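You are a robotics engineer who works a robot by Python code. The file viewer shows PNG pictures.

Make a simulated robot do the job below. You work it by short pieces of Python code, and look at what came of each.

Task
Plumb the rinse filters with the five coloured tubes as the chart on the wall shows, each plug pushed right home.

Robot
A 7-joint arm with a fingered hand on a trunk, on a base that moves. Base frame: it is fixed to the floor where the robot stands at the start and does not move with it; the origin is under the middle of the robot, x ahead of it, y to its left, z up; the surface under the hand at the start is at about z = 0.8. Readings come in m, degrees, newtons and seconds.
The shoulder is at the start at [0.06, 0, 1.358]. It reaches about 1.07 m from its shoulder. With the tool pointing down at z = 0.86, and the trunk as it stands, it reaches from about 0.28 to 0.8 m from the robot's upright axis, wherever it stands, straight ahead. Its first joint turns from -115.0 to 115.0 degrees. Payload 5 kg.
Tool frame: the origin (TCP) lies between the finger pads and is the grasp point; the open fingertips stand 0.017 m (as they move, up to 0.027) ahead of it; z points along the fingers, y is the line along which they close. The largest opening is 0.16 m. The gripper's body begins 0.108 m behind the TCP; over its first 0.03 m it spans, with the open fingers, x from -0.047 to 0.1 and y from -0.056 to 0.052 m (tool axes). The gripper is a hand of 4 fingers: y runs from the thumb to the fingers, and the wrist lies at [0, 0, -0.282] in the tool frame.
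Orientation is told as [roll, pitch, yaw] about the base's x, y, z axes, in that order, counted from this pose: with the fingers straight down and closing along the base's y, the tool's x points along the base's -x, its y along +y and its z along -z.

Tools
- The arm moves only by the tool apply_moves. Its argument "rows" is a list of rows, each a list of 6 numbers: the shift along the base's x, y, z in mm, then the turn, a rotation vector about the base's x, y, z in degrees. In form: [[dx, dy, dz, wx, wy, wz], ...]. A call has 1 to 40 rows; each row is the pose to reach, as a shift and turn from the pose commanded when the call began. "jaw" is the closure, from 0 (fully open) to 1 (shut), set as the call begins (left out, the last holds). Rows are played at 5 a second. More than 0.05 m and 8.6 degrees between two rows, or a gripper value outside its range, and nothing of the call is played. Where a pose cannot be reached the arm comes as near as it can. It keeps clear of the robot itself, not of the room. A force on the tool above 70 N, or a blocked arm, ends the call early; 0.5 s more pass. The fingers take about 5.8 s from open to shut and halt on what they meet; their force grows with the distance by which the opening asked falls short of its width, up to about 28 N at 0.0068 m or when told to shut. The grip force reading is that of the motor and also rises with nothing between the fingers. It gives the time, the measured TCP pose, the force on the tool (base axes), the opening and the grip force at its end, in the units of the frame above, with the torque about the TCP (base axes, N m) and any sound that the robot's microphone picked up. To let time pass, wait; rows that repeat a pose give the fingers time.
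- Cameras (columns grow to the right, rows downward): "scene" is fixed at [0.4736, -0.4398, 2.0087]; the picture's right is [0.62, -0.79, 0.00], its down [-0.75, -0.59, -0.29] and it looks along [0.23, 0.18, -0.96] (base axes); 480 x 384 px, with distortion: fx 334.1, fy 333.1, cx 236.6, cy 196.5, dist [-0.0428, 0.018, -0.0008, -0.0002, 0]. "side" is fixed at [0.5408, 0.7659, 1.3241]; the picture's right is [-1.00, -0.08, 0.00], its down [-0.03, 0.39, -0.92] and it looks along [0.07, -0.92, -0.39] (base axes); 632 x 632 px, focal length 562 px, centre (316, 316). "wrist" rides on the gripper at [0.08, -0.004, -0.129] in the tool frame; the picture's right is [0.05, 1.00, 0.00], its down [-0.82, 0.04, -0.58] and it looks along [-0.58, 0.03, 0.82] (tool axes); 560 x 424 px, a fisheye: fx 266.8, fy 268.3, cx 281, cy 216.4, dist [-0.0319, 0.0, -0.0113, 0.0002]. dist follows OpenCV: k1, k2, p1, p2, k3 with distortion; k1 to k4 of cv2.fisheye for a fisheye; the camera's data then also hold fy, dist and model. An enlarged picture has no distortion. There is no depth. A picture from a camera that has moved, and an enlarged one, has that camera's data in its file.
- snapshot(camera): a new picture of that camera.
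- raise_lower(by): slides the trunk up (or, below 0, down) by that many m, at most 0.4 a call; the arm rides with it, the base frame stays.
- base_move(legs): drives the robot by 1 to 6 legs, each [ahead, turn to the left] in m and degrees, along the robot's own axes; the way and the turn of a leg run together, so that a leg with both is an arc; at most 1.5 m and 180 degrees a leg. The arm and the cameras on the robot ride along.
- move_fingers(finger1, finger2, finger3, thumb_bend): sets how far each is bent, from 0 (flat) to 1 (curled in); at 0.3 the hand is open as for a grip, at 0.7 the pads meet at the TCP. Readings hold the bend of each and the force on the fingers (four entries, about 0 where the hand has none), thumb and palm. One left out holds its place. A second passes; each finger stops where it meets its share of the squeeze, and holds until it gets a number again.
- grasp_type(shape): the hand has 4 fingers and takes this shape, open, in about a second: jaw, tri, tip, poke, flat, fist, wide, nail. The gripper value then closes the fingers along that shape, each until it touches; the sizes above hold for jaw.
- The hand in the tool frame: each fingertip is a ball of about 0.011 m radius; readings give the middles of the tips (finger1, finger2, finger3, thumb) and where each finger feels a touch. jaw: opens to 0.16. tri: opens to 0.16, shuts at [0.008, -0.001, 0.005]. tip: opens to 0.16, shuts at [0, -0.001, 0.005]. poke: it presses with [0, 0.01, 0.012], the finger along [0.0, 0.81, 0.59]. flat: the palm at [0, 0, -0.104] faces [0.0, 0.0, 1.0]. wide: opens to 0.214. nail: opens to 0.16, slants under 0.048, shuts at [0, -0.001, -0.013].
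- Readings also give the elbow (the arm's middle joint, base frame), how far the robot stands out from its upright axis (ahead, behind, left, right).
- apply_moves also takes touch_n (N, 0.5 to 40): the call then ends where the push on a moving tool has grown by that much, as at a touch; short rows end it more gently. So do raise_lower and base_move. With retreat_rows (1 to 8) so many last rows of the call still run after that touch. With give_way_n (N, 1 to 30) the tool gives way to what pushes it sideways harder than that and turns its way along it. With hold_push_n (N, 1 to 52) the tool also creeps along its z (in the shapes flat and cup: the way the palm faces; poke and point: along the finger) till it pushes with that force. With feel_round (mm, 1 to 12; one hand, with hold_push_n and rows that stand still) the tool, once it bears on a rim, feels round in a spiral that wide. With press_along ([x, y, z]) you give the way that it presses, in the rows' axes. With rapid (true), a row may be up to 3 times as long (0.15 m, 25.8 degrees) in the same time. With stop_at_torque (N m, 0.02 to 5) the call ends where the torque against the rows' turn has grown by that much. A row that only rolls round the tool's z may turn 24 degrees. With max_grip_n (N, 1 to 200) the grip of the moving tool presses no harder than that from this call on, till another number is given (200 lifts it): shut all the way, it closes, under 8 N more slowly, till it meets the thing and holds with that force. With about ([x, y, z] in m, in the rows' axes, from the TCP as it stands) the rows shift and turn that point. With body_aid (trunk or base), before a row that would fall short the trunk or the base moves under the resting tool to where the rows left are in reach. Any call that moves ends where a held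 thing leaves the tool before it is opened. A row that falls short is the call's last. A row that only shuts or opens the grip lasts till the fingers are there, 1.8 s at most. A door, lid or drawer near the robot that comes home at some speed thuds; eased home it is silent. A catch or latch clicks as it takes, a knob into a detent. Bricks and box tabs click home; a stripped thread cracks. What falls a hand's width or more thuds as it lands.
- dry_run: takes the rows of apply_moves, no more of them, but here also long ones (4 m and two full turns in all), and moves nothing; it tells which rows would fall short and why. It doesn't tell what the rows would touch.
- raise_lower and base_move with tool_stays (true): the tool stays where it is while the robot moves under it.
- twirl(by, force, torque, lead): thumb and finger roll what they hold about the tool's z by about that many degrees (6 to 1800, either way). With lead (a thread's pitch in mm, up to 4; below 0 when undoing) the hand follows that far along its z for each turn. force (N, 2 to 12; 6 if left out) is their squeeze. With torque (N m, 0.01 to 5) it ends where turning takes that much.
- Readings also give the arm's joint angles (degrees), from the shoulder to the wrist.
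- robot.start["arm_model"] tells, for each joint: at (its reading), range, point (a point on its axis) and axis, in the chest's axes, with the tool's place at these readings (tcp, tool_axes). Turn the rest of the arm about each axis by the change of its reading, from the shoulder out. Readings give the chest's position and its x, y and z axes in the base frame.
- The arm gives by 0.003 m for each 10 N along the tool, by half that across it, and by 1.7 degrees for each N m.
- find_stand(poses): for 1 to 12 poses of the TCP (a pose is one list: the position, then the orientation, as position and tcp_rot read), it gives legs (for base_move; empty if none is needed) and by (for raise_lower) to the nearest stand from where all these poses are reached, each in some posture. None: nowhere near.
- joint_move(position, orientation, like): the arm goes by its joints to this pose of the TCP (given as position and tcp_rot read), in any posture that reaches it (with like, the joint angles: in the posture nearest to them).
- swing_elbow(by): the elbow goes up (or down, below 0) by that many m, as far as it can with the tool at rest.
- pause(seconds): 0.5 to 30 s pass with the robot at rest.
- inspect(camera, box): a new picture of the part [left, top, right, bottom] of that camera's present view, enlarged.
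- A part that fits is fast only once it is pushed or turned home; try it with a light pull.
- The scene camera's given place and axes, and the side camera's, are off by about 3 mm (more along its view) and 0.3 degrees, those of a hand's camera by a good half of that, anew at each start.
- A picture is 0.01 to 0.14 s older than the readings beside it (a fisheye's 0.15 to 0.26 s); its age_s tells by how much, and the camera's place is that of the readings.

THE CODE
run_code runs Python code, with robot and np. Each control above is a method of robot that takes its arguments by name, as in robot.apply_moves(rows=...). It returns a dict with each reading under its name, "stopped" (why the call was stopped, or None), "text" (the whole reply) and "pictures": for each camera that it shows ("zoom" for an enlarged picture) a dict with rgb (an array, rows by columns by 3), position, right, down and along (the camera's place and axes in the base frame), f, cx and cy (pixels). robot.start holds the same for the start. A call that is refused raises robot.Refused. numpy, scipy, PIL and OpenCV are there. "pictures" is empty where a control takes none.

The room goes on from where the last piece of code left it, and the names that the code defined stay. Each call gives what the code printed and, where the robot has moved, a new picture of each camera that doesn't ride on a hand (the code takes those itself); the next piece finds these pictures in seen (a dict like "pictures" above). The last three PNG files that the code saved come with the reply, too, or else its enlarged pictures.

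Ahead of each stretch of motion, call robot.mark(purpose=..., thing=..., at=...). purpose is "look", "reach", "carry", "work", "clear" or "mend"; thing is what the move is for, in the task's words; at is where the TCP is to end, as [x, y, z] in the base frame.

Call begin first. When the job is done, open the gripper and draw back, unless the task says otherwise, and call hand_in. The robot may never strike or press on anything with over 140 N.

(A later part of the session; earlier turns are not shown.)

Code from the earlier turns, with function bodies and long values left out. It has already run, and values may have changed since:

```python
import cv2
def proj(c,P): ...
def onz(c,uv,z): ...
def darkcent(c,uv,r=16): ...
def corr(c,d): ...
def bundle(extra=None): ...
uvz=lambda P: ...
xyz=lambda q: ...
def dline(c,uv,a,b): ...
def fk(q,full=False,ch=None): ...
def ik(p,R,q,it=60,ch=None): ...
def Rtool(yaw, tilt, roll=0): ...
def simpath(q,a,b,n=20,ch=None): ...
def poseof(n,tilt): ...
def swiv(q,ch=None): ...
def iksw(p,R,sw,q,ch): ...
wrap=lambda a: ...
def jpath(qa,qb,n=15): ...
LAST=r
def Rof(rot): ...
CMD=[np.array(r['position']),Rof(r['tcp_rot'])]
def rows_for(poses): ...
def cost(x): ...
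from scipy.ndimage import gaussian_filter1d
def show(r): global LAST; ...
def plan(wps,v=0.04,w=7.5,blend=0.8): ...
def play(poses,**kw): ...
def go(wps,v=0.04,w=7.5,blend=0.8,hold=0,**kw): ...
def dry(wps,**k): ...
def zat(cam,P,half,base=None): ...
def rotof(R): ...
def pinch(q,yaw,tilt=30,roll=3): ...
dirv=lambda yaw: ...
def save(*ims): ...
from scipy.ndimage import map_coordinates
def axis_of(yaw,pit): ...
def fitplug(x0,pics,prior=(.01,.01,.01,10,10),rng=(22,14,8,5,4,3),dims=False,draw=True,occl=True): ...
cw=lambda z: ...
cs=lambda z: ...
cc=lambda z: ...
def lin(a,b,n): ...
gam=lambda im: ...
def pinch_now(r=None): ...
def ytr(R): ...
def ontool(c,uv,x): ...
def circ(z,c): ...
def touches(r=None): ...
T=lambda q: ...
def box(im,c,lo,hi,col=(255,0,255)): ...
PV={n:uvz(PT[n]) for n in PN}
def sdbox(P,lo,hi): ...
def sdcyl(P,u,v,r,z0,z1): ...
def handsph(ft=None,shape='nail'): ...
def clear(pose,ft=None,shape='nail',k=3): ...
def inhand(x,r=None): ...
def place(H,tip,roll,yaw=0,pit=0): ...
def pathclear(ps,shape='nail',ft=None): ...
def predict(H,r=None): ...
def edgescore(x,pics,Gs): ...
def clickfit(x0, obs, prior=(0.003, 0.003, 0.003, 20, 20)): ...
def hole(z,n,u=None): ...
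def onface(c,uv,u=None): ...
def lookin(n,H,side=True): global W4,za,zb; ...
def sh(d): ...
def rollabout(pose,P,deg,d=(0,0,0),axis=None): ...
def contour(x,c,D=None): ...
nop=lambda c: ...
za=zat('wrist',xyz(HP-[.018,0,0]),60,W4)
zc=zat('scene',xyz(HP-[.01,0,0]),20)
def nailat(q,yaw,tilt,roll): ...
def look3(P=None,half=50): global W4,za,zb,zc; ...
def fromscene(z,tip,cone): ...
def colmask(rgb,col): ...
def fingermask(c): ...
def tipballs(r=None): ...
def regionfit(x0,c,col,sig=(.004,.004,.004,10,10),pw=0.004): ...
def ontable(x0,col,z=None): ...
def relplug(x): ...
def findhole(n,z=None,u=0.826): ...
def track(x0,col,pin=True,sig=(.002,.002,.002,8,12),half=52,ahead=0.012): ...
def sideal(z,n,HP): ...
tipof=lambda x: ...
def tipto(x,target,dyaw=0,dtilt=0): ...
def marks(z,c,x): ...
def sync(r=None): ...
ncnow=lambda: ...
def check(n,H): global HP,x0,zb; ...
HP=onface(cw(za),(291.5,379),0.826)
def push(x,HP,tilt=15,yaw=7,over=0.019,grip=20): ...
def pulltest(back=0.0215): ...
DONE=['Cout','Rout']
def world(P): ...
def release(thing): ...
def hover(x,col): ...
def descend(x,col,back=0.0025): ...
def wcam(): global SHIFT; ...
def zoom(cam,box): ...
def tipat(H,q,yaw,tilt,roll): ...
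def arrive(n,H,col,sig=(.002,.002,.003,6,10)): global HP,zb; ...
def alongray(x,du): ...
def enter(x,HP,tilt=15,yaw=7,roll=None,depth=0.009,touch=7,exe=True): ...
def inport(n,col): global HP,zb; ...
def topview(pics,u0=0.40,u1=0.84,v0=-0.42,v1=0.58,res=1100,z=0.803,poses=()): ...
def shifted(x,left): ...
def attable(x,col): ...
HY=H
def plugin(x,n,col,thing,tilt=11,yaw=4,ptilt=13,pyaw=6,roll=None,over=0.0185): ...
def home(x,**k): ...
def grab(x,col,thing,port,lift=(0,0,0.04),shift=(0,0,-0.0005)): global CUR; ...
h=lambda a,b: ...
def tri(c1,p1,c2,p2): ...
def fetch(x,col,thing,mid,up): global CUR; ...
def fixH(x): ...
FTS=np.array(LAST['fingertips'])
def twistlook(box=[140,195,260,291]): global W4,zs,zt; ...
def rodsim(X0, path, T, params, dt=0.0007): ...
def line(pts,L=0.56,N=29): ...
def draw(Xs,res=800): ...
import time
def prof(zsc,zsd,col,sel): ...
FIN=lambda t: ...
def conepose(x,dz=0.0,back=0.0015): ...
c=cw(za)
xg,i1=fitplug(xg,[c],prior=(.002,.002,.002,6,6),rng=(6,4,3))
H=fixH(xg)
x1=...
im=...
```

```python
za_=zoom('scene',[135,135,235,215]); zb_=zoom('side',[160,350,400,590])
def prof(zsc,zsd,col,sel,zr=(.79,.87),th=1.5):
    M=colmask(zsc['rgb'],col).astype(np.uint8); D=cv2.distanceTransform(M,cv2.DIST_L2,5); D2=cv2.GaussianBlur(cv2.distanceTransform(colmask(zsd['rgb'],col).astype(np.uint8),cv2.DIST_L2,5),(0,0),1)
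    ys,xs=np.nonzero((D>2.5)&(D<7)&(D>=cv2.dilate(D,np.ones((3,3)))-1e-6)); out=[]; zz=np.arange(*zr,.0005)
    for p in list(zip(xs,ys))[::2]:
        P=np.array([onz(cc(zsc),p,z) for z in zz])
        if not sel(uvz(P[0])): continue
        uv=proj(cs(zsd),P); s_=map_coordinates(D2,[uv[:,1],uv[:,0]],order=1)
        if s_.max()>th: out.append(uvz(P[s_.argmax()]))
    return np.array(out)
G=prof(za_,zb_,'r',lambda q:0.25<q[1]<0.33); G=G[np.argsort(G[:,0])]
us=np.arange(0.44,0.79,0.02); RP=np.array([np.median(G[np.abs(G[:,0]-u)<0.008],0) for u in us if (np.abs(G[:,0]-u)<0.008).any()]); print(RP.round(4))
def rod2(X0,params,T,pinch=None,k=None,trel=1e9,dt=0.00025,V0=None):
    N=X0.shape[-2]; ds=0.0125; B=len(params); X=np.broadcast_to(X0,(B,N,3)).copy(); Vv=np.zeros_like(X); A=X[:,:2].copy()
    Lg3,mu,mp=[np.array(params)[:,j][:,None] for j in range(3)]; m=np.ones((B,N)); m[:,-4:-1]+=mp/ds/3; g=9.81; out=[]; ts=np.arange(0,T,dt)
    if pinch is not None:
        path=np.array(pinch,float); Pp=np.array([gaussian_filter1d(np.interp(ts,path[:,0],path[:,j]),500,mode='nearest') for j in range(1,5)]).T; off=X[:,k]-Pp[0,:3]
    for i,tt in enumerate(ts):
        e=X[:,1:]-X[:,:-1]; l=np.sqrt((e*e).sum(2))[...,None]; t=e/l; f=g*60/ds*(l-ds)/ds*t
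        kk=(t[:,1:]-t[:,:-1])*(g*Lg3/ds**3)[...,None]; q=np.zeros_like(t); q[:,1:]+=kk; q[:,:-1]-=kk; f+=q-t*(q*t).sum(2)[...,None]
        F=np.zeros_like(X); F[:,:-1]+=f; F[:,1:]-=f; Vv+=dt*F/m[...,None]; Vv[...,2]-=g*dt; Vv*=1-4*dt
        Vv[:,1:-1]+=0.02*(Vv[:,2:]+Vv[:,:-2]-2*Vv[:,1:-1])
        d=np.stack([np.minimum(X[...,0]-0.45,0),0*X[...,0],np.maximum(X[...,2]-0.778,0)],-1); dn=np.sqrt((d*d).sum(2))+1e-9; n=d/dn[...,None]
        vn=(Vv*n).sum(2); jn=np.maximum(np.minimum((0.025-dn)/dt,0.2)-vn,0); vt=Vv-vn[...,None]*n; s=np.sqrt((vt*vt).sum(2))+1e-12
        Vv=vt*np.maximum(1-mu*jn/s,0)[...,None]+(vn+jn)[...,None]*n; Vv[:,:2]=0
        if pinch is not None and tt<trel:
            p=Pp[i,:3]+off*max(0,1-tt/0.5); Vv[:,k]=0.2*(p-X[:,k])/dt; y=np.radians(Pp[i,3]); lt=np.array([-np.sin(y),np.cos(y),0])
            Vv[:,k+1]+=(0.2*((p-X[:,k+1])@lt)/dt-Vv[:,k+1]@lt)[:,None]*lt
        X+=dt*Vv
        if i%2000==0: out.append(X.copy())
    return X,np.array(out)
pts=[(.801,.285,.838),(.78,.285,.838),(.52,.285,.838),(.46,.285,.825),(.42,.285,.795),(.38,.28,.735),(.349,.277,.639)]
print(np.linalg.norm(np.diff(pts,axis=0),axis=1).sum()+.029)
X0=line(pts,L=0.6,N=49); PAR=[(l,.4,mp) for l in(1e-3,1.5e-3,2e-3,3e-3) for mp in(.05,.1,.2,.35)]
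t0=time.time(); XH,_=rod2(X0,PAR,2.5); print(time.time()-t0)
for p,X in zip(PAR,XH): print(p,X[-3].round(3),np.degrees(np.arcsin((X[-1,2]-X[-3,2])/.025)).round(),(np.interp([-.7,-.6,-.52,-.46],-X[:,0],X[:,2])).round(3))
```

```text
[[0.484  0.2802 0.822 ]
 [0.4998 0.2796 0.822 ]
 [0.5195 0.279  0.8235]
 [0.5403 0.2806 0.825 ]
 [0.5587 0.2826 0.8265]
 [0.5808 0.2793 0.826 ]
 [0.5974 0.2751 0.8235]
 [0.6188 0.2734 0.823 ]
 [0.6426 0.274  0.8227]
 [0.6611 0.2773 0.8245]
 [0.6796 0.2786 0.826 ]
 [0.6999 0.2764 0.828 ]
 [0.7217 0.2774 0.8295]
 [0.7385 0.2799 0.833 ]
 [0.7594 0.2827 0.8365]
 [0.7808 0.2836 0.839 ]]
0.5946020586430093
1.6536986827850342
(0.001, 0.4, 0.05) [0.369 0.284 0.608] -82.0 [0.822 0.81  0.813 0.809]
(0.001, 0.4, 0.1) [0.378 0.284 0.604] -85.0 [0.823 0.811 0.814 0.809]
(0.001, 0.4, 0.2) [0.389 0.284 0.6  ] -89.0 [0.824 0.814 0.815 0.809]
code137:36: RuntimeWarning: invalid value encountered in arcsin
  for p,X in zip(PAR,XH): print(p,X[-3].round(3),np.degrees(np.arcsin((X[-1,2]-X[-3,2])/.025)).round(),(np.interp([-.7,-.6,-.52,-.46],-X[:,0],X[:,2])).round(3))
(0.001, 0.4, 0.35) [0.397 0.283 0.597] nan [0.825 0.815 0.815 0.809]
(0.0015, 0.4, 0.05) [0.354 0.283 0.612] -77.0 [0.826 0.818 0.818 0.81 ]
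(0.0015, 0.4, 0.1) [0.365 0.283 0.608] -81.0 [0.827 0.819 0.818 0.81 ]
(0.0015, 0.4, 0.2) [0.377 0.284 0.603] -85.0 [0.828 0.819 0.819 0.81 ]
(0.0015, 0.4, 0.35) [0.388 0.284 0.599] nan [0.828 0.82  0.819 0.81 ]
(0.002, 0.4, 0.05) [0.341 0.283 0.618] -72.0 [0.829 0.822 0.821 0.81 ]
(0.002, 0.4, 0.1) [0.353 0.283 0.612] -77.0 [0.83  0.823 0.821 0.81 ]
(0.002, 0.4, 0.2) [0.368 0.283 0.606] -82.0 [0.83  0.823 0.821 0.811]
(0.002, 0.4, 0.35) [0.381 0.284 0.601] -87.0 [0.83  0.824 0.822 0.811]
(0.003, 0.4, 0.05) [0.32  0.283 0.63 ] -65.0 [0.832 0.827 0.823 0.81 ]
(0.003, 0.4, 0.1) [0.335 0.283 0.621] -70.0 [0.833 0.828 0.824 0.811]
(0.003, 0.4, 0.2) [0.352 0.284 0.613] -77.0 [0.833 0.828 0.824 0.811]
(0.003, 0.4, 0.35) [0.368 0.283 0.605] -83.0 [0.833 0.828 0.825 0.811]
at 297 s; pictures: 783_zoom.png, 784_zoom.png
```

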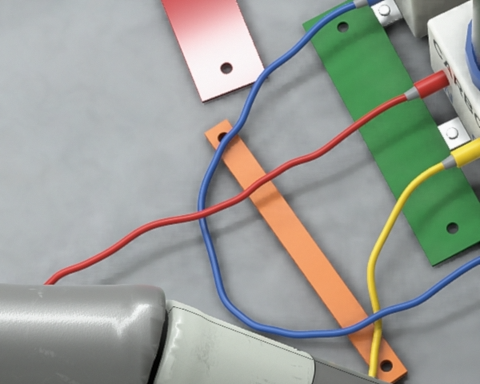

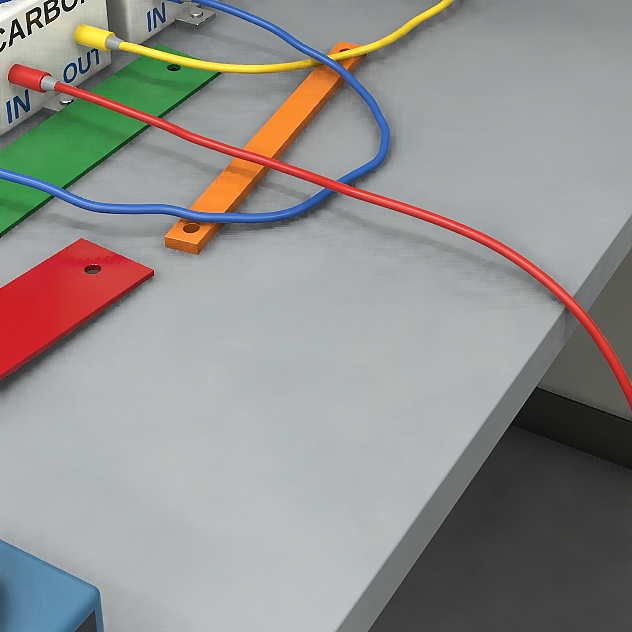

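```python
PAR=[(2.2e-3,mu,mp) for mp in(.06,.12) for mu in(.25,.4,.7)]
X0=line(pts,L=0.575,N=47); XH,_=rod2(X0,PAR,2.0); k=26; print(XH[0,k],XH[:,-3].round(3))
SCN=robot.inspect(camera='scene',box=[90,100,370,324])['pictures']['zoom']
S0=[(0,*XH[0,k],0),(.3,*XH[0,k],0)]
paths={'a':S0+[(1.3,.51,.26,.93,12),(3.0,.58,.09,.90,75),(4,.575,.06,.825,80)],
'b':S0+[(1.3,.51,.26,.93,12),(3.0,.60,.075,.90,75),(4,.60,.04,.825,72)],
'c':S0+[(1.0,.49,.25,.87,15),(3.2,.57,.08,.86,90),(4,.56,.08,.825,95)]}
ims=[]
for n,p in paths.items():
    X,o=rod2(XH,PAR,6.5,pinch=p,k=k,trel=4.6); ims.append(np.vstack([draw(o[9]),draw(X)])); print(n,X[:,-4].round(3).tolist()); print(o[:,1,-1].round(2).tolist())
save(*ims)
```

```text
[0.4764 0.2842 0.815 ] [[0.338 0.284 0.648]
 [0.339 0.284 0.648]
 [0.339 0.284 0.648]
 [0.352 0.284 0.64 ]
 [0.351 0.284 0.641]
 [0.351 0.284 0.641]]
a [[0.493, -0.113, 0.803], [0.446, -0.089, 0.803], [0.422, -0.07, 0.798], [0.445, -0.082, 0.802], [0.427, -0.073, 0.798], [0.404, -0.048, 0.78]]
[[0.33, 0.28, 0.62], [0.35, 0.28, 0.63], [0.39, 0.26, 0.67], [0.4, 0.22, 0.71], [0.39, 0.15, 0.73], [0.39, 0.08, 0.75], [0.4, -0.01, 0.78], [0.4, -0.07, 0.78], [0.41, -0.11, 0.8], [0.41, -0.12, 0.8], [0.42, -0.12, 0.8], [0.42, -0.12, 0.8], [0.42, -0.12, 0.8]]
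b [[0.503, -0.118, 0.803], [0.478, -0.11, 0.803], [0.437, -0.079, 0.802], [0.483, -0.107, 0.803], [0.445, -0.088, 0.803], [0.411, -0.053, 0.791]]
[[0.33, 0.28, 0.62], [0.35, 0.28, 0.63], [0.39, 0.26, 0.67], [0.4, 0.22, 0.71], [0.39, 0.14, 0.73], [0.39, 0.07, 0.76], [0.42, -0.03, 0.79], [0.43, -0.1, 0.8], [0.43, -0.13, 0.8], [0.43, -0.14, 0.8], [0.46, -0.14, 0.8], [0.46, -0.14, 0.8], [0.46, -0.14, 0.8]]
c [[0.521, -0.12, 0.803], [0.481, -0.105, 0.803], [0.419, -0.065, 0.795], [0.434, -0.074, 0.8], [0.425, -0.069, 0.796], [0.399, -0.036, 0.771]]
[[0.33, 0.28, 0.62], [0.34, 0.28, 0.63], [0.38, 0.23, 0.65], [0.37, 0.18, 0.67], [0.37, 0.11, 0.7], [0.36, 0.05, 0.73], [0.38, -0.03, 0.77], [0.41, -0.09, 0.79], [0.43, -0.11, 0.8], [0.46, -0.14, 0.8], [0.46, -0.14, 0.8], [0.46, -0.14, 0.8], [0.46, -0.14, 0.8]]
at 297 s; pictures: a.png, b.png, c.png
```

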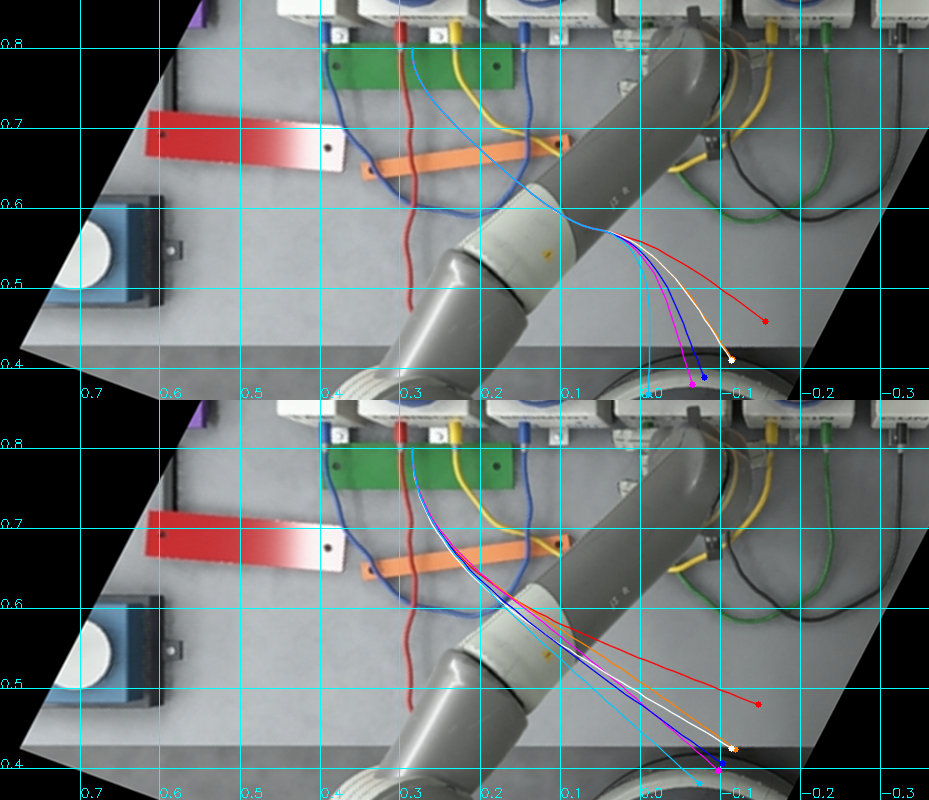

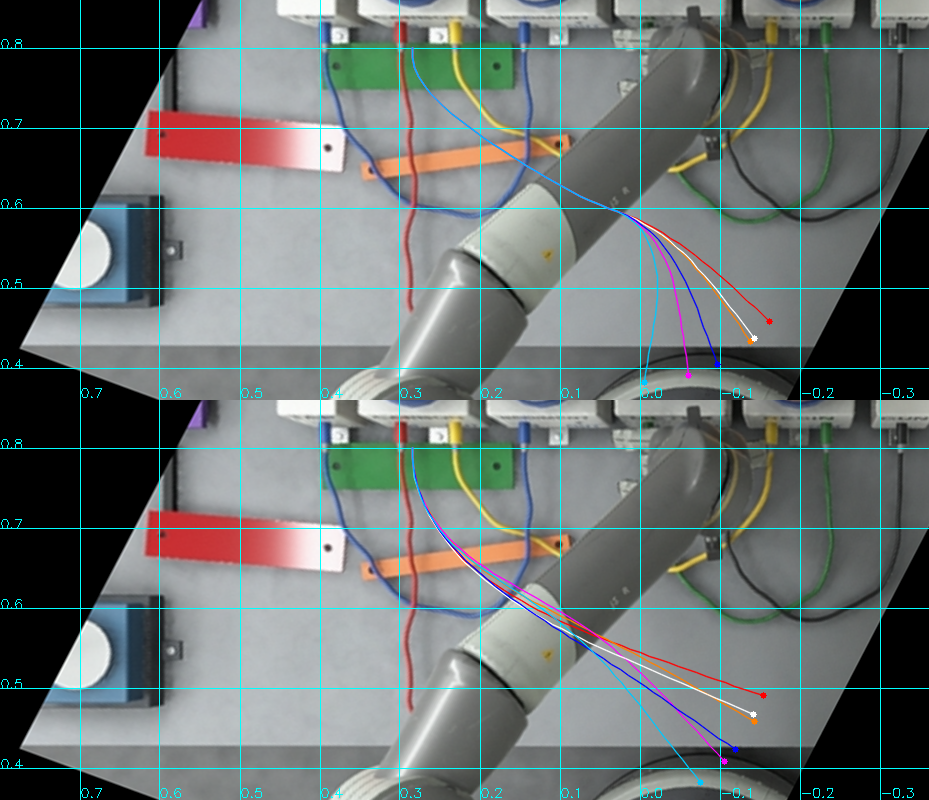

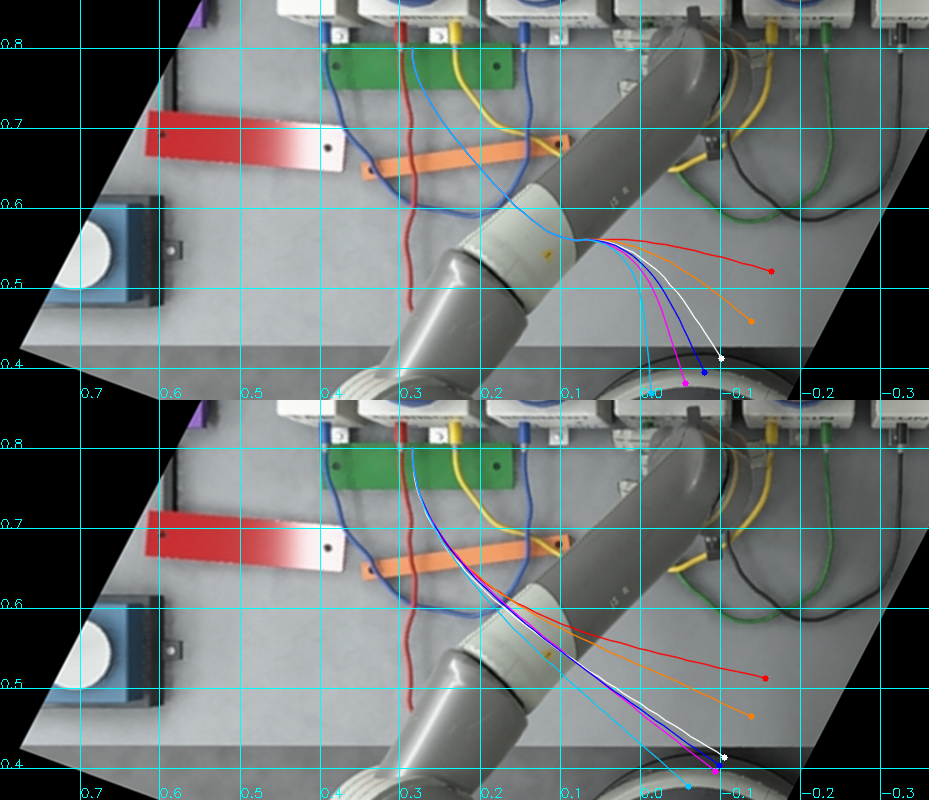

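```python
paths={'a':S0+[(1.6,.55,.26,1.01,12),(3.0,.63,.115,1.01,70),(4.2,.60,.06,.825,78)],
'b':S0+[(1.6,.53,.26,.98,12),(3.0,.63,.10,.98,72),(4.2,.60,.06,.825,80)],
'c':S0+[(1.6,.55,.26,1.01,12),(3.0,.65,.10,1.01,75),(4.2,.61,.05,.84,80)]}
ims=[]
for n,p in paths.items():
    X,o=rod2(XH,PAR,6.5,pinch=p,k=k,trel=4.6); ims.append(np.vstack([draw(o[9]),draw(X)])); print(n,X[:,-4].round(3).tolist()); print(o[:,4,-1].round(2).tolist()); print([round(np.linalg.norm(np.array(q[1:4])-[.789,.284,.838]),3) for q in p])
save(*ims)
```

```text
a [[0.55, -0.14, 0.803], [0.547, -0.141, 0.803], [0.548, -0.142, 0.803], [0.545, -0.139, 0.803], [0.534, -0.138, 0.803], [0.579, -0.139, 0.803]]
[[0.34, 0.28, 0.62], [0.37, 0.28, 0.63], [0.4, 0.27, 0.7], [0.43, 0.25, 0.78], [0.46, 0.18, 0.8], [0.51, 0.09, 0.8], [0.57, 0.0, 0.8], [0.54, -0.1, 0.8], [0.52, -0.16, 0.8], [0.52, -0.17, 0.8], [0.52, -0.17, 0.8], [0.52, -0.17, 0.8], [0.52, -0.17, 0.8]]
[np.float64(0.313), np.float64(0.313), np.float64(0.295), np.float64(0.289), np.float64(0.293)]
b [[0.554, -0.14, 0.803], [0.538, -0.138, 0.803], [0.494, -0.118, 0.803], [0.539, -0.137, 0.803], [0.495, -0.12, 0.803], [0.422, -0.064, 0.797]]
[[0.34, 0.28, 0.62], [0.36, 0.28, 0.63], [0.39, 0.27, 0.68], [0.42, 0.25, 0.75], [0.42, 0.19, 0.78], [0.44, 0.11, 0.8], [0.5, -0.0, 0.8], [0.48, -0.08, 0.8], [0.47, -0.13, 0.8], [0.47, -0.15, 0.8], [0.48, -0.15, 0.8], [0.48, -0.15, 0.8], [0.48, -0.15, 0.8]]
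[np.float64(0.313), np.float64(0.313), np.float64(0.296), np.float64(0.282), np.float64(0.293)]
c [[0.577, -0.147, 0.803], [0.577, -0.151, 0.803], [0.579, -0.153, 0.803], [0.577, -0.149, 0.803], [0.57, -0.15, 0.803], [0.574, -0.014, 0.803]]
[[0.34, 0.28, 0.62], [0.37, 0.28, 0.63], [0.4, 0.27, 0.7], [0.43, 0.25, 0.78], [0.46, 0.17, 0.8], [0.52, 0.08, 0.8], [0.6, -0.01, 0.8], [0.58, -0.12, 0.8], [0.57, -0.18, 0.8], [0.56, -0.19, 0.8], [0.56, -0.19, 0.8], [0.56, -0.19, 0.8], [0.56, -0.19, 0.8]]
[np.float64(0.313), np.float64(0.313), np.float64(0.295), np.float64(0.288), np.float64(0.295)]
at 297 s; pictures: a.png, b.png, c.png
```

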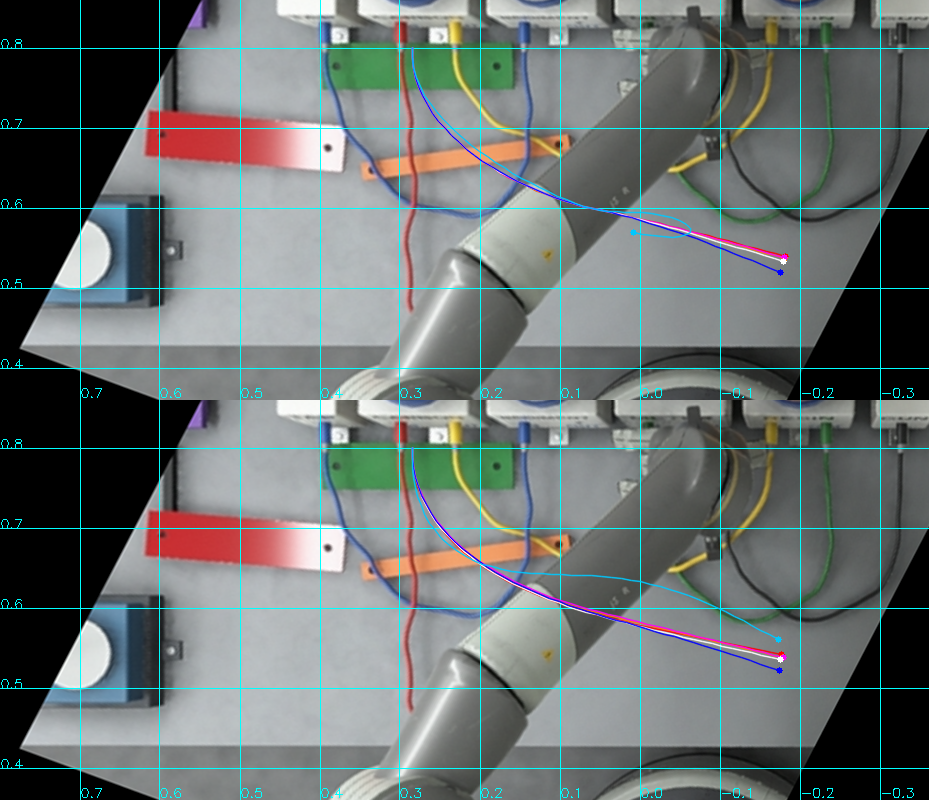

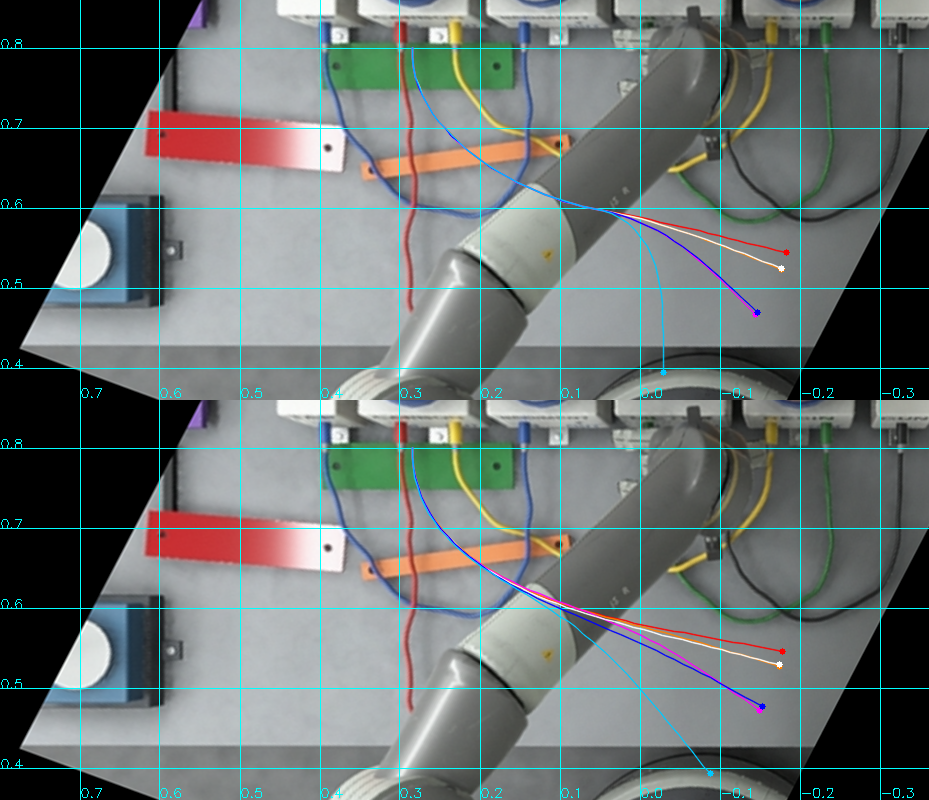

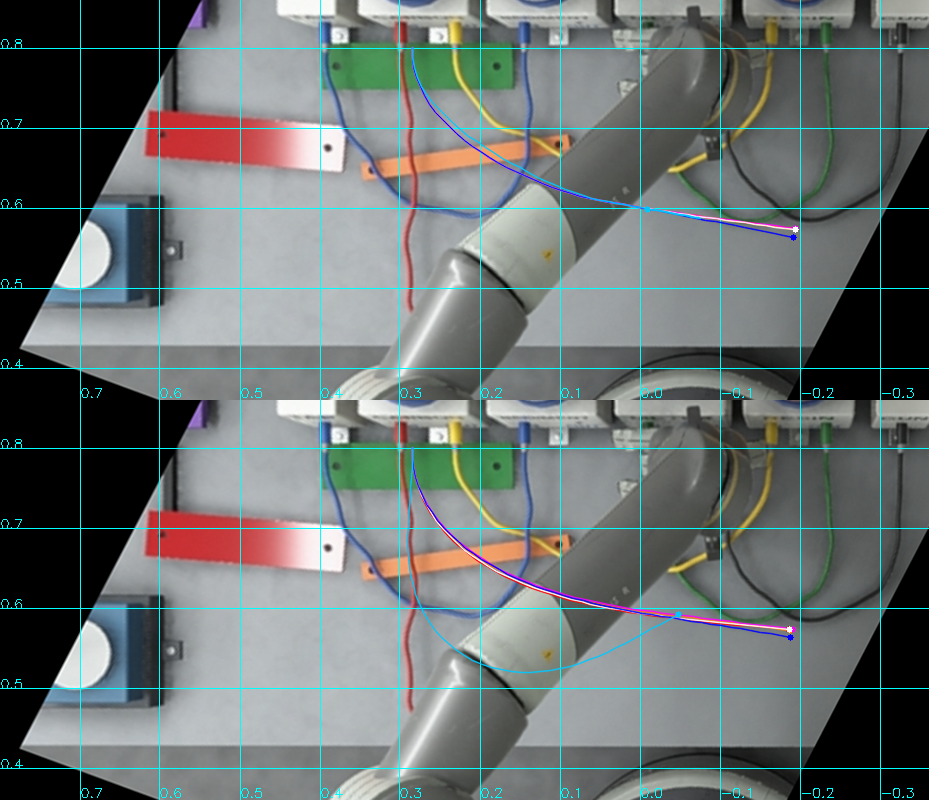

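```python
BC=np.array([0,-0.002,-0.0125])
def ballat(q,yaw,tilt,roll):
    R=Rtool(yaw,tilt,roll); return (xyz(q)-R@BC,R)
up=release('black tube plug in METER OUT'); CUR=None
Q=np.array([0.482,0.2815,0.8195])
robot.mark(purpose='mend',thing='red tube, whose free end hangs over the table edge',at=ballat(Q,0,5,5)[0].tolist())
wp=[up,nailat([0.73,-0.04,0.91],5,13,4),ballat(Q+[0.012,-0.015,0.075],0,5,5),ballat(Q+[0,0,0.035],0,5,5)]
ps=plan(wp,v=.035,w=7)[:-1]+[ballat(Q+[0,0,z],0,5,5) for z in(.03,.02,.012,.006,.002,0,0)]; d=dry(wp+[ps[-1]]); print(pathclear(ps),d,clear(ps[-1]))
if 'every row' in d and pathclear(ps)[0]>1:
    r=play(ps); look3(Q,60)
```

```text
t 298.2 stop None tcp [ 0.7859 -0.0782  0.8348] rot [4.2, -14.0, -18.9] F [ 0.1 -0.4  0.7] w 0.019 g 0.1 ff [0.0, 0.0, 0.0, 0.1, 0.0, 0.0]
   q [7.5, 77.1, -53.1, 69.5, -84.2, -66.0, 52.6] tips [-0.0008  0.0202 -0.0124] [-0.0001 -0.0219 -0.013 ] chest 1.2116 {'mean force': [1.03, -0.75, -0.06], "joints allow a turn about the tool's z of": [120.0, -230.0]}
(4.8, 'th-plug') every row is in reach
 [('th-table', 6.3), ('f2-table', 9.4), ('f1-table', 17.5)]
t 303.2 stop None tcp [0.4804 0.2846 0.8071] rot [5.0, -4.9, -24.5] F [0.2 0.4 0.7] w 0.0186 g 0.1 ff [0.1, 0.1, 0.0, 0.0, 0.1, 0.0]
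   q [-46.7, 62.0, -47.7, 115.5, -81.7, -47.4, 67.5] tips [-0.0008  0.0202 -0.0124] [-0.0001 -0.0219 -0.013 ] chest 1.2116 {"joints allow a turn about the tool's z of": [100.0, -260.0]}
at 303 s; pictures: scene, side, a.png, b.png, c.png
```

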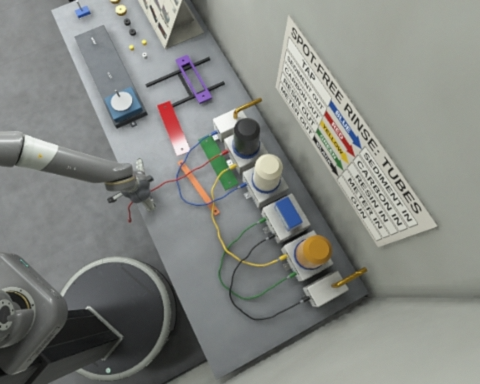

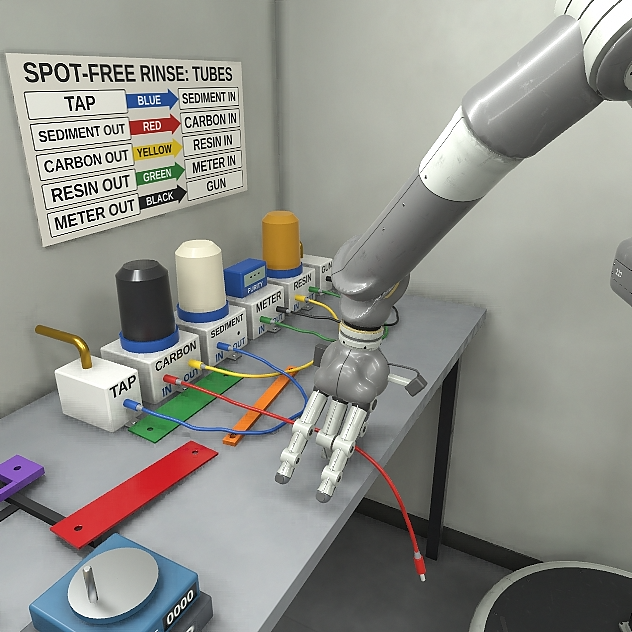

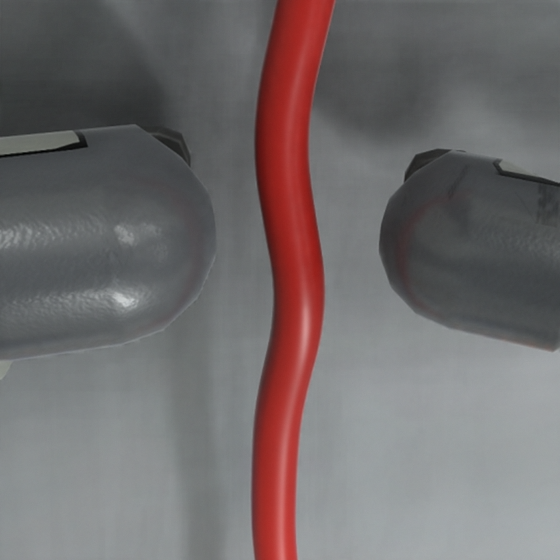

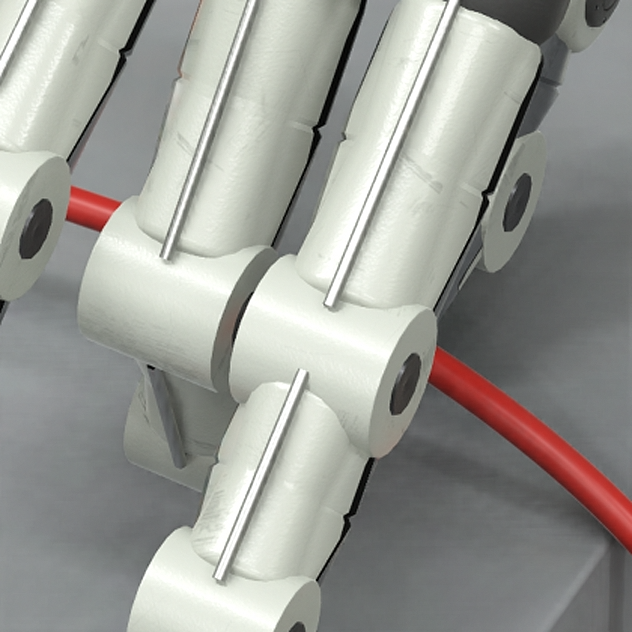

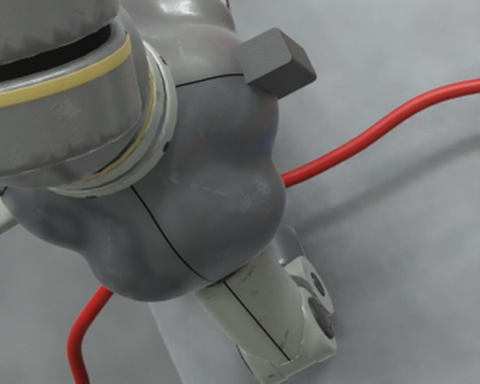

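```python
sync(); r=play([tuple(CMD)],jaw=1.0,max_grip_n=14); print(touches(),r['fingertips']); look3(Q,60)
```

```text
t 304.9 stop None tcp [0.4802 0.2845 0.8072] rot [5.0, -4.9, -24.5] F [ 0.   1.2 -0.3] w 0.0003 g 14.2 ff [0.0, 0.0, 0.0, 0.0, 0.0, 0.1]
   q [-46.8, 62.0, -47.8, 115.6, -81.7, -47.4, 67.5] tips [ 0.0001  0.011  -0.0104] [-0.0002 -0.0133 -0.0135] chest 1.2116 {'mean force': [0.04, 0.08, -0.1], "joints allow a turn about the tool's z of": [100.0, -260.0]}
[] [[0.0305, 0.1118, -0.0042], [0.0001, 0.011, -0.0104], [-0.0304, 0.1137, -0.0071], [-0.0002, -0.0133, -0.0135]]
at 305 s; pictures: scene, side, a.png, b.png, c.png
```

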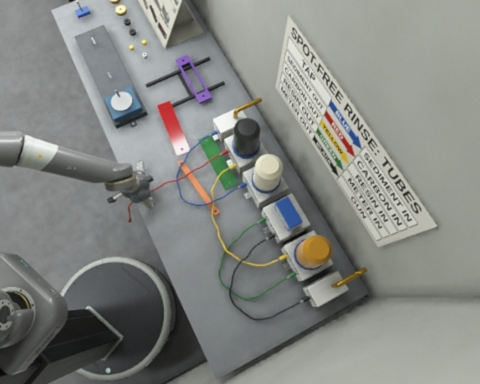

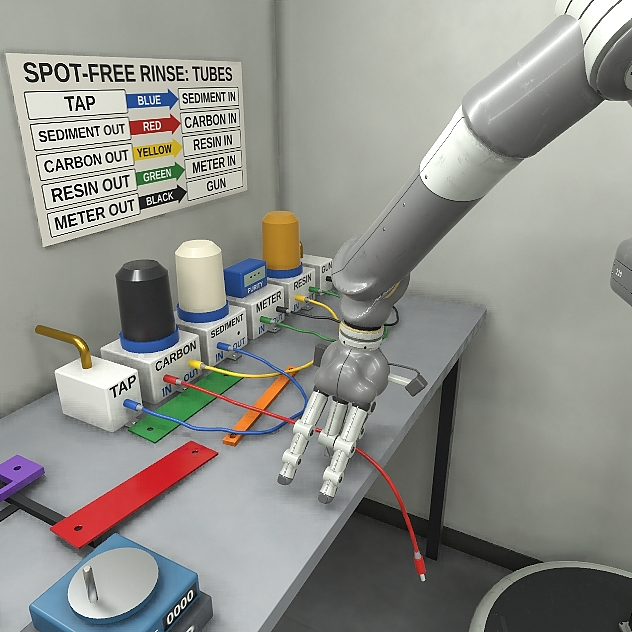

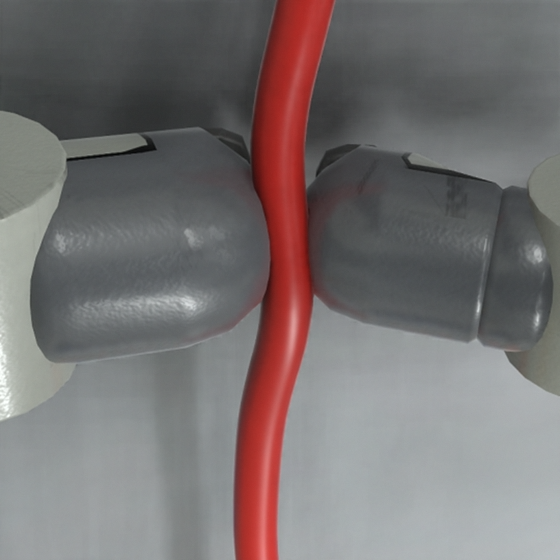

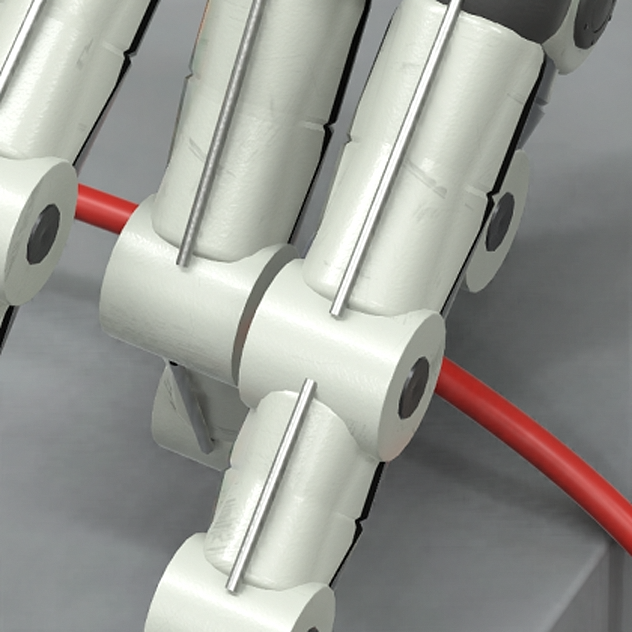

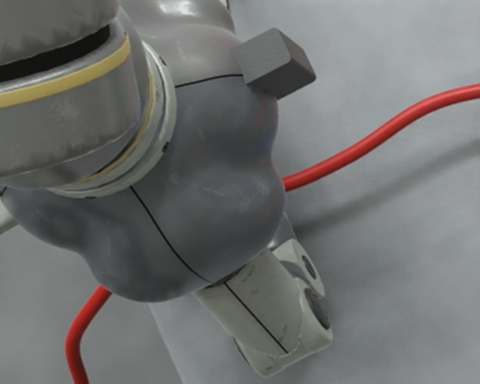

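```python
def rod3(X0,params,T,path,trel,dt=0.00025,muh=1.2):
    N=X0.shape[-2]; ds=0.0125; B=len(params); X=np.broadcast_to(X0,(B,N,3)).copy(); Vv=np.zeros_like(X); b=np.arange(B)
    Lg3,mu,mp=[np.array(params)[:,j][:,None] for j in range(3)]; m=np.ones((B,N)); m[:,-4:-1]+=mp/ds/3; g=9.81; out=[]; js=[]; ts=np.arange(0,T,dt)
    path=np.array(path,float); Pp=np.array([gaussian_filter1d(np.interp(ts,path[:,0],path[:,j]),500,mode='nearest') for j in range(1,4)]).T; Pv=np.gradient(Pp,dt,axis=0)
    for i,tt in enumerate(ts):
        e=X[:,1:]-X[:,:-1]; l=np.sqrt((e*e).sum(2))[...,None]; t=e/l; f=g*60/ds*(l-ds)/ds*t
        kk=(t[:,1:]-t[:,:-1])*(g*Lg3/ds**3)[...,None]; q=np.zeros_like(t); q[:,1:]+=kk; q[:,:-1]-=kk; f+=q-t*(q*t).sum(2)[...,None]
        F=np.zeros_like(X); F[:,:-1]+=f; F[:,1:]-=f
        if tt<trel:
            w=Pp[i]-X[:,:-1]; s=np.clip((w*t).sum(2)/ds,0,1); dd=w-e*s[...,None]; j=(dd*dd).sum(2).argmin(1); s=s[b,j][:,None]; dd=dd[b,j]; tj=t[b,j]
            vr=Pv[i]-Vv[b,j]*(1-s)-Vv[b,j+1]*s; va=(vr*tj).sum(1)[:,None]; Fn=1e5*dd+200*(vr-va*tj); Fh=Fn+tj*muh*np.linalg.norm(Fn,axis=1)[:,None]*np.tanh(va/0.03); Fh*=(j<N-2)[:,None]
            F[b,j]+=Fh*(1-s); F[b,j+1]+=Fh*s
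        Vv+=dt*F/m[...,None]; Vv[...,2]-=g*dt; Vv*=1-4*dt; Vv[:,1:-1]+=0.02*(Vv[:,2:]+Vv[:,:-2]-2*Vv[:,1:-1])
        d=np.stack([np.minimum(X[...,0]-0.45,0),0*X[...,0],np.maximum(X[...,2]-0.778,0)],-1); dn=np.sqrt((d*d).sum(2))+1e-9; n=d/dn[...,None]
        vn=(Vv*n).sum(2); jn=np.maximum(np.minimum((0.025-dn)/dt,0.2)-vn,0); vt=Vv-vn[...,None]*n; s=np.sqrt((vt*vt).sum(2))+1e-12
        Vv=vt*np.maximum(1-mu*jn/s,0)[...,None]+(vn+jn)[...,None]*n; Vv[:,:2]=0; X+=dt*Vv
        if i%2000==0: out.append(X.copy()); js.append(j.copy())
    return X,np.array(out),np.array(js)
S0=[(0,.482,.283,.82),(.3,.482,.283,.824)]
paths={'a':S0+[(1.5,.46,.22,.93),(2.7,.45,.09,.95),(4,.57,-.05,.93),(5,.575,-.065,.825)],
'b':S0+[(1.5,.44,.24,.92),(2.7,.43,.08,.93),(4,.555,-.06,.91),(5,.56,-.075,.825)],
'c':S0+[(1.5,.48,.20,.95),(4,.575,-.04,.95),(5,.58,-.06,.825)]}
ims=[]
for n,p in paths.items():
    X,o,js=rod3(XH,PAR,7,p,5.6); ims.append(np.vstack([draw(o[11]),draw(X)])); print(n,X[:,-4].round(3).tolist()); print(o[:,4,-1].round(2).tolist()); print(js[:,4],o[:,4,8:26,2].min(1).round(3))
save(*ims)
```

```text
a [[0.556, -0.145, 0.803], [0.555, -0.146, 0.803], [0.554, -0.147, 0.803], [0.551, -0.146, 0.803], [0.549, -0.147, 0.803], [0.548, -0.148, 0.803]]
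[[0.34, 0.28, 0.62], [0.37, 0.29, 0.62], [0.37, 0.23, 0.67], [0.35, 0.2, 0.74], [0.34, 0.13, 0.79], [0.33, 0.05, 0.83], [0.37, -0.02, 0.86], [0.46, -0.1, 0.86], [0.52, -0.16, 0.86], [0.54, -0.17, 0.82], [0.54, -0.18, 0.8], [0.54, -0.18, 0.8], [0.54, -0.18, 0.8], [0.54, -0.18, 0.8]]
[25 25 26 28 30 31 33 34 34 35 35 36 36 36] [0.818 0.837 0.846 0.852 0.852 0.852 0.844 0.839 0.839 0.825 0.803 0.803 0.803 0.803]
b [[0.544, -0.139, 0.803], [0.543, -0.14, 0.803], [0.541, -0.142, 0.803], [0.539, -0.14, 0.803], [0.537, -0.142, 0.803], [0.536, -0.143, 0.803]]
[[0.34, 0.28, 0.62], [0.36, 0.29, 0.61], [0.35, 0.25, 0.67], [0.32, 0.23, 0.74], [0.31, 0.14, 0.78], [0.32, 0.05, 0.83], [0.36, -0.03, 0.86], [0.44, -0.11, 0.87], [0.5, -0.16, 0.86], [0.52, -0.17, 0.83], [0.53, -0.18, 0.8], [0.53, -0.18, 0.8], [0.53, -0.18, 0.8], [0.53, -0.18, 0.8]]
[25 25 27 29 30 33 34 35 36 36 37 37 37 37] [0.818 0.837 0.845 0.849 0.849 0.847 0.839 0.833 0.833 0.818 0.803 0.803 0.803 0.803]
c [[0.555, -0.148, 0.803], [0.554, -0.149, 0.803], [0.553, -0.15, 0.803], [0.55, -0.148, 0.803], [0.548, -0.149, 0.803], [0.546, -0.15, 0.803]]
[[0.34, 0.28, 0.62], [0.37, 0.29, 0.62], [0.39, 0.22, 0.67], [0.36, 0.17, 0.75], [0.39, 0.1, 0.77], [0.42, 0.03, 0.78], [0.44, -0.03, 0.8], [0.48, -0.1, 0.82], [0.51, -0.15, 0.85], [0.54, -0.16, 0.8], [0.53, -0.19, 0.8], [0.53, -0.18, 0.8], [0.54, -0.18, 0.8], [0.54, -0.18, 0.8]]
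[25 25 26 27 28 29 30 31 33 34 34 35 35 35] [0.818 0.838 0.848 0.856 0.855 0.853 0.852 0.852 0.85  0.834 0.804 0.803 0.803 0.803]
at 305 s; pictures: a.png, b.png, c.png
```

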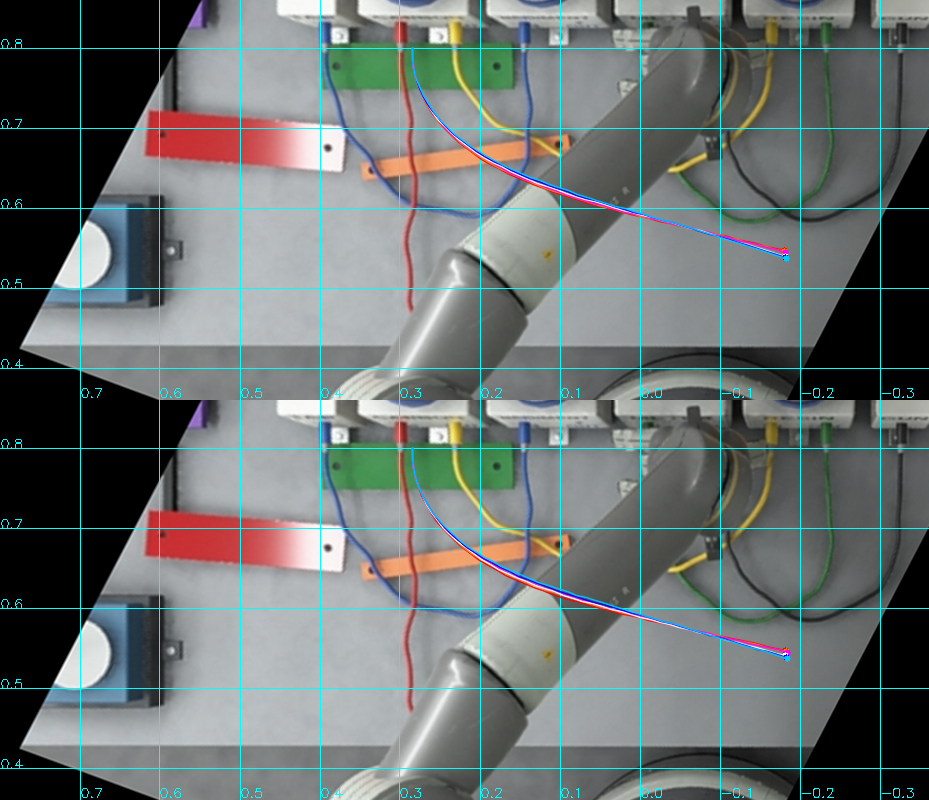

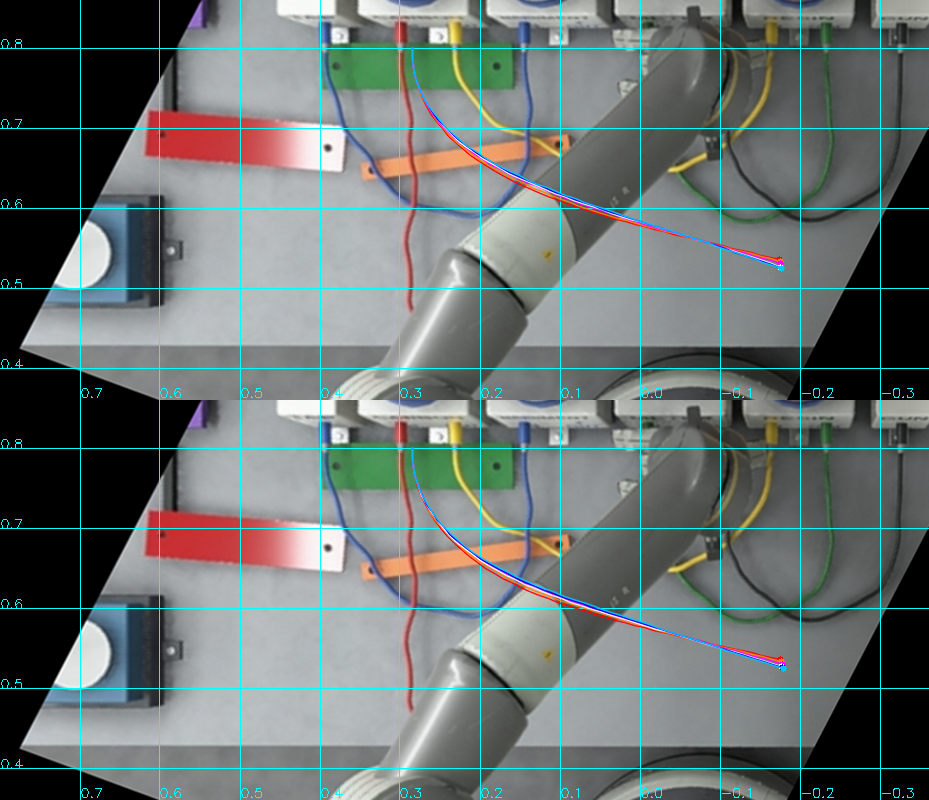

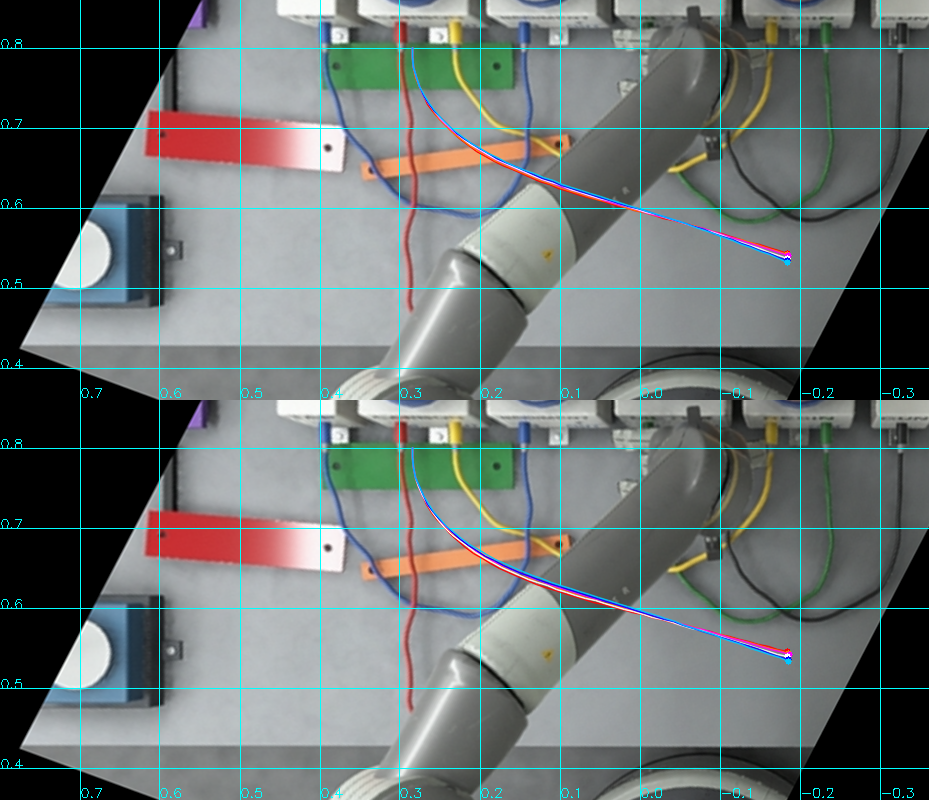

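```python
sync(); E=ballat([.552,-.07,.817],70,3,5)
robot.mark(purpose='mend',thing='red tube, its hanging end swung back onto the table',at=E[0].tolist())
wp=[ballat([.455,.235,.92],12,3,4),ballat([.44,.085,.935],40,0,4),ballat([.535,-.04,.915],66,0,4)]
ps=plan(wp,v=.016,w=5); d=dry(wp+[E]); print(d)
if 'every row' in d: r=play(ps); print(r['fingertips']); twistlook([150,215,270,311])
```

```text
every row is in reach

t 311.2 stop None tcp [ 0.534  -0.0383  0.903 ] rot [4.1, 0.1, 41.8] F [-0.  -0.2 -0.4] w 0.0003 g 14.5 ff [0.0, 0.0, 0.0, 0.0, 0.0, 0.1]
   q [-14.1, 57.8, -60.2, 111.7, -99.2, -67.3, -12.5] tips [ 0.0001  0.011  -0.0104] [-0.0002 -0.0133 -0.0135] chest 1.212 {"joints allow a turn about the tool's z of": [180.0, -190.0], 'heard': 'pop'}
[[0.0297, 0.0955, 0.0058], [0.0001, 0.011, -0.0104], [-0.0302, 0.0942, 0.0042], [-0.0002, -0.0133, -0.0135]]
at 312 s; pictures: scene, side, a.png, b.png, c.png
```

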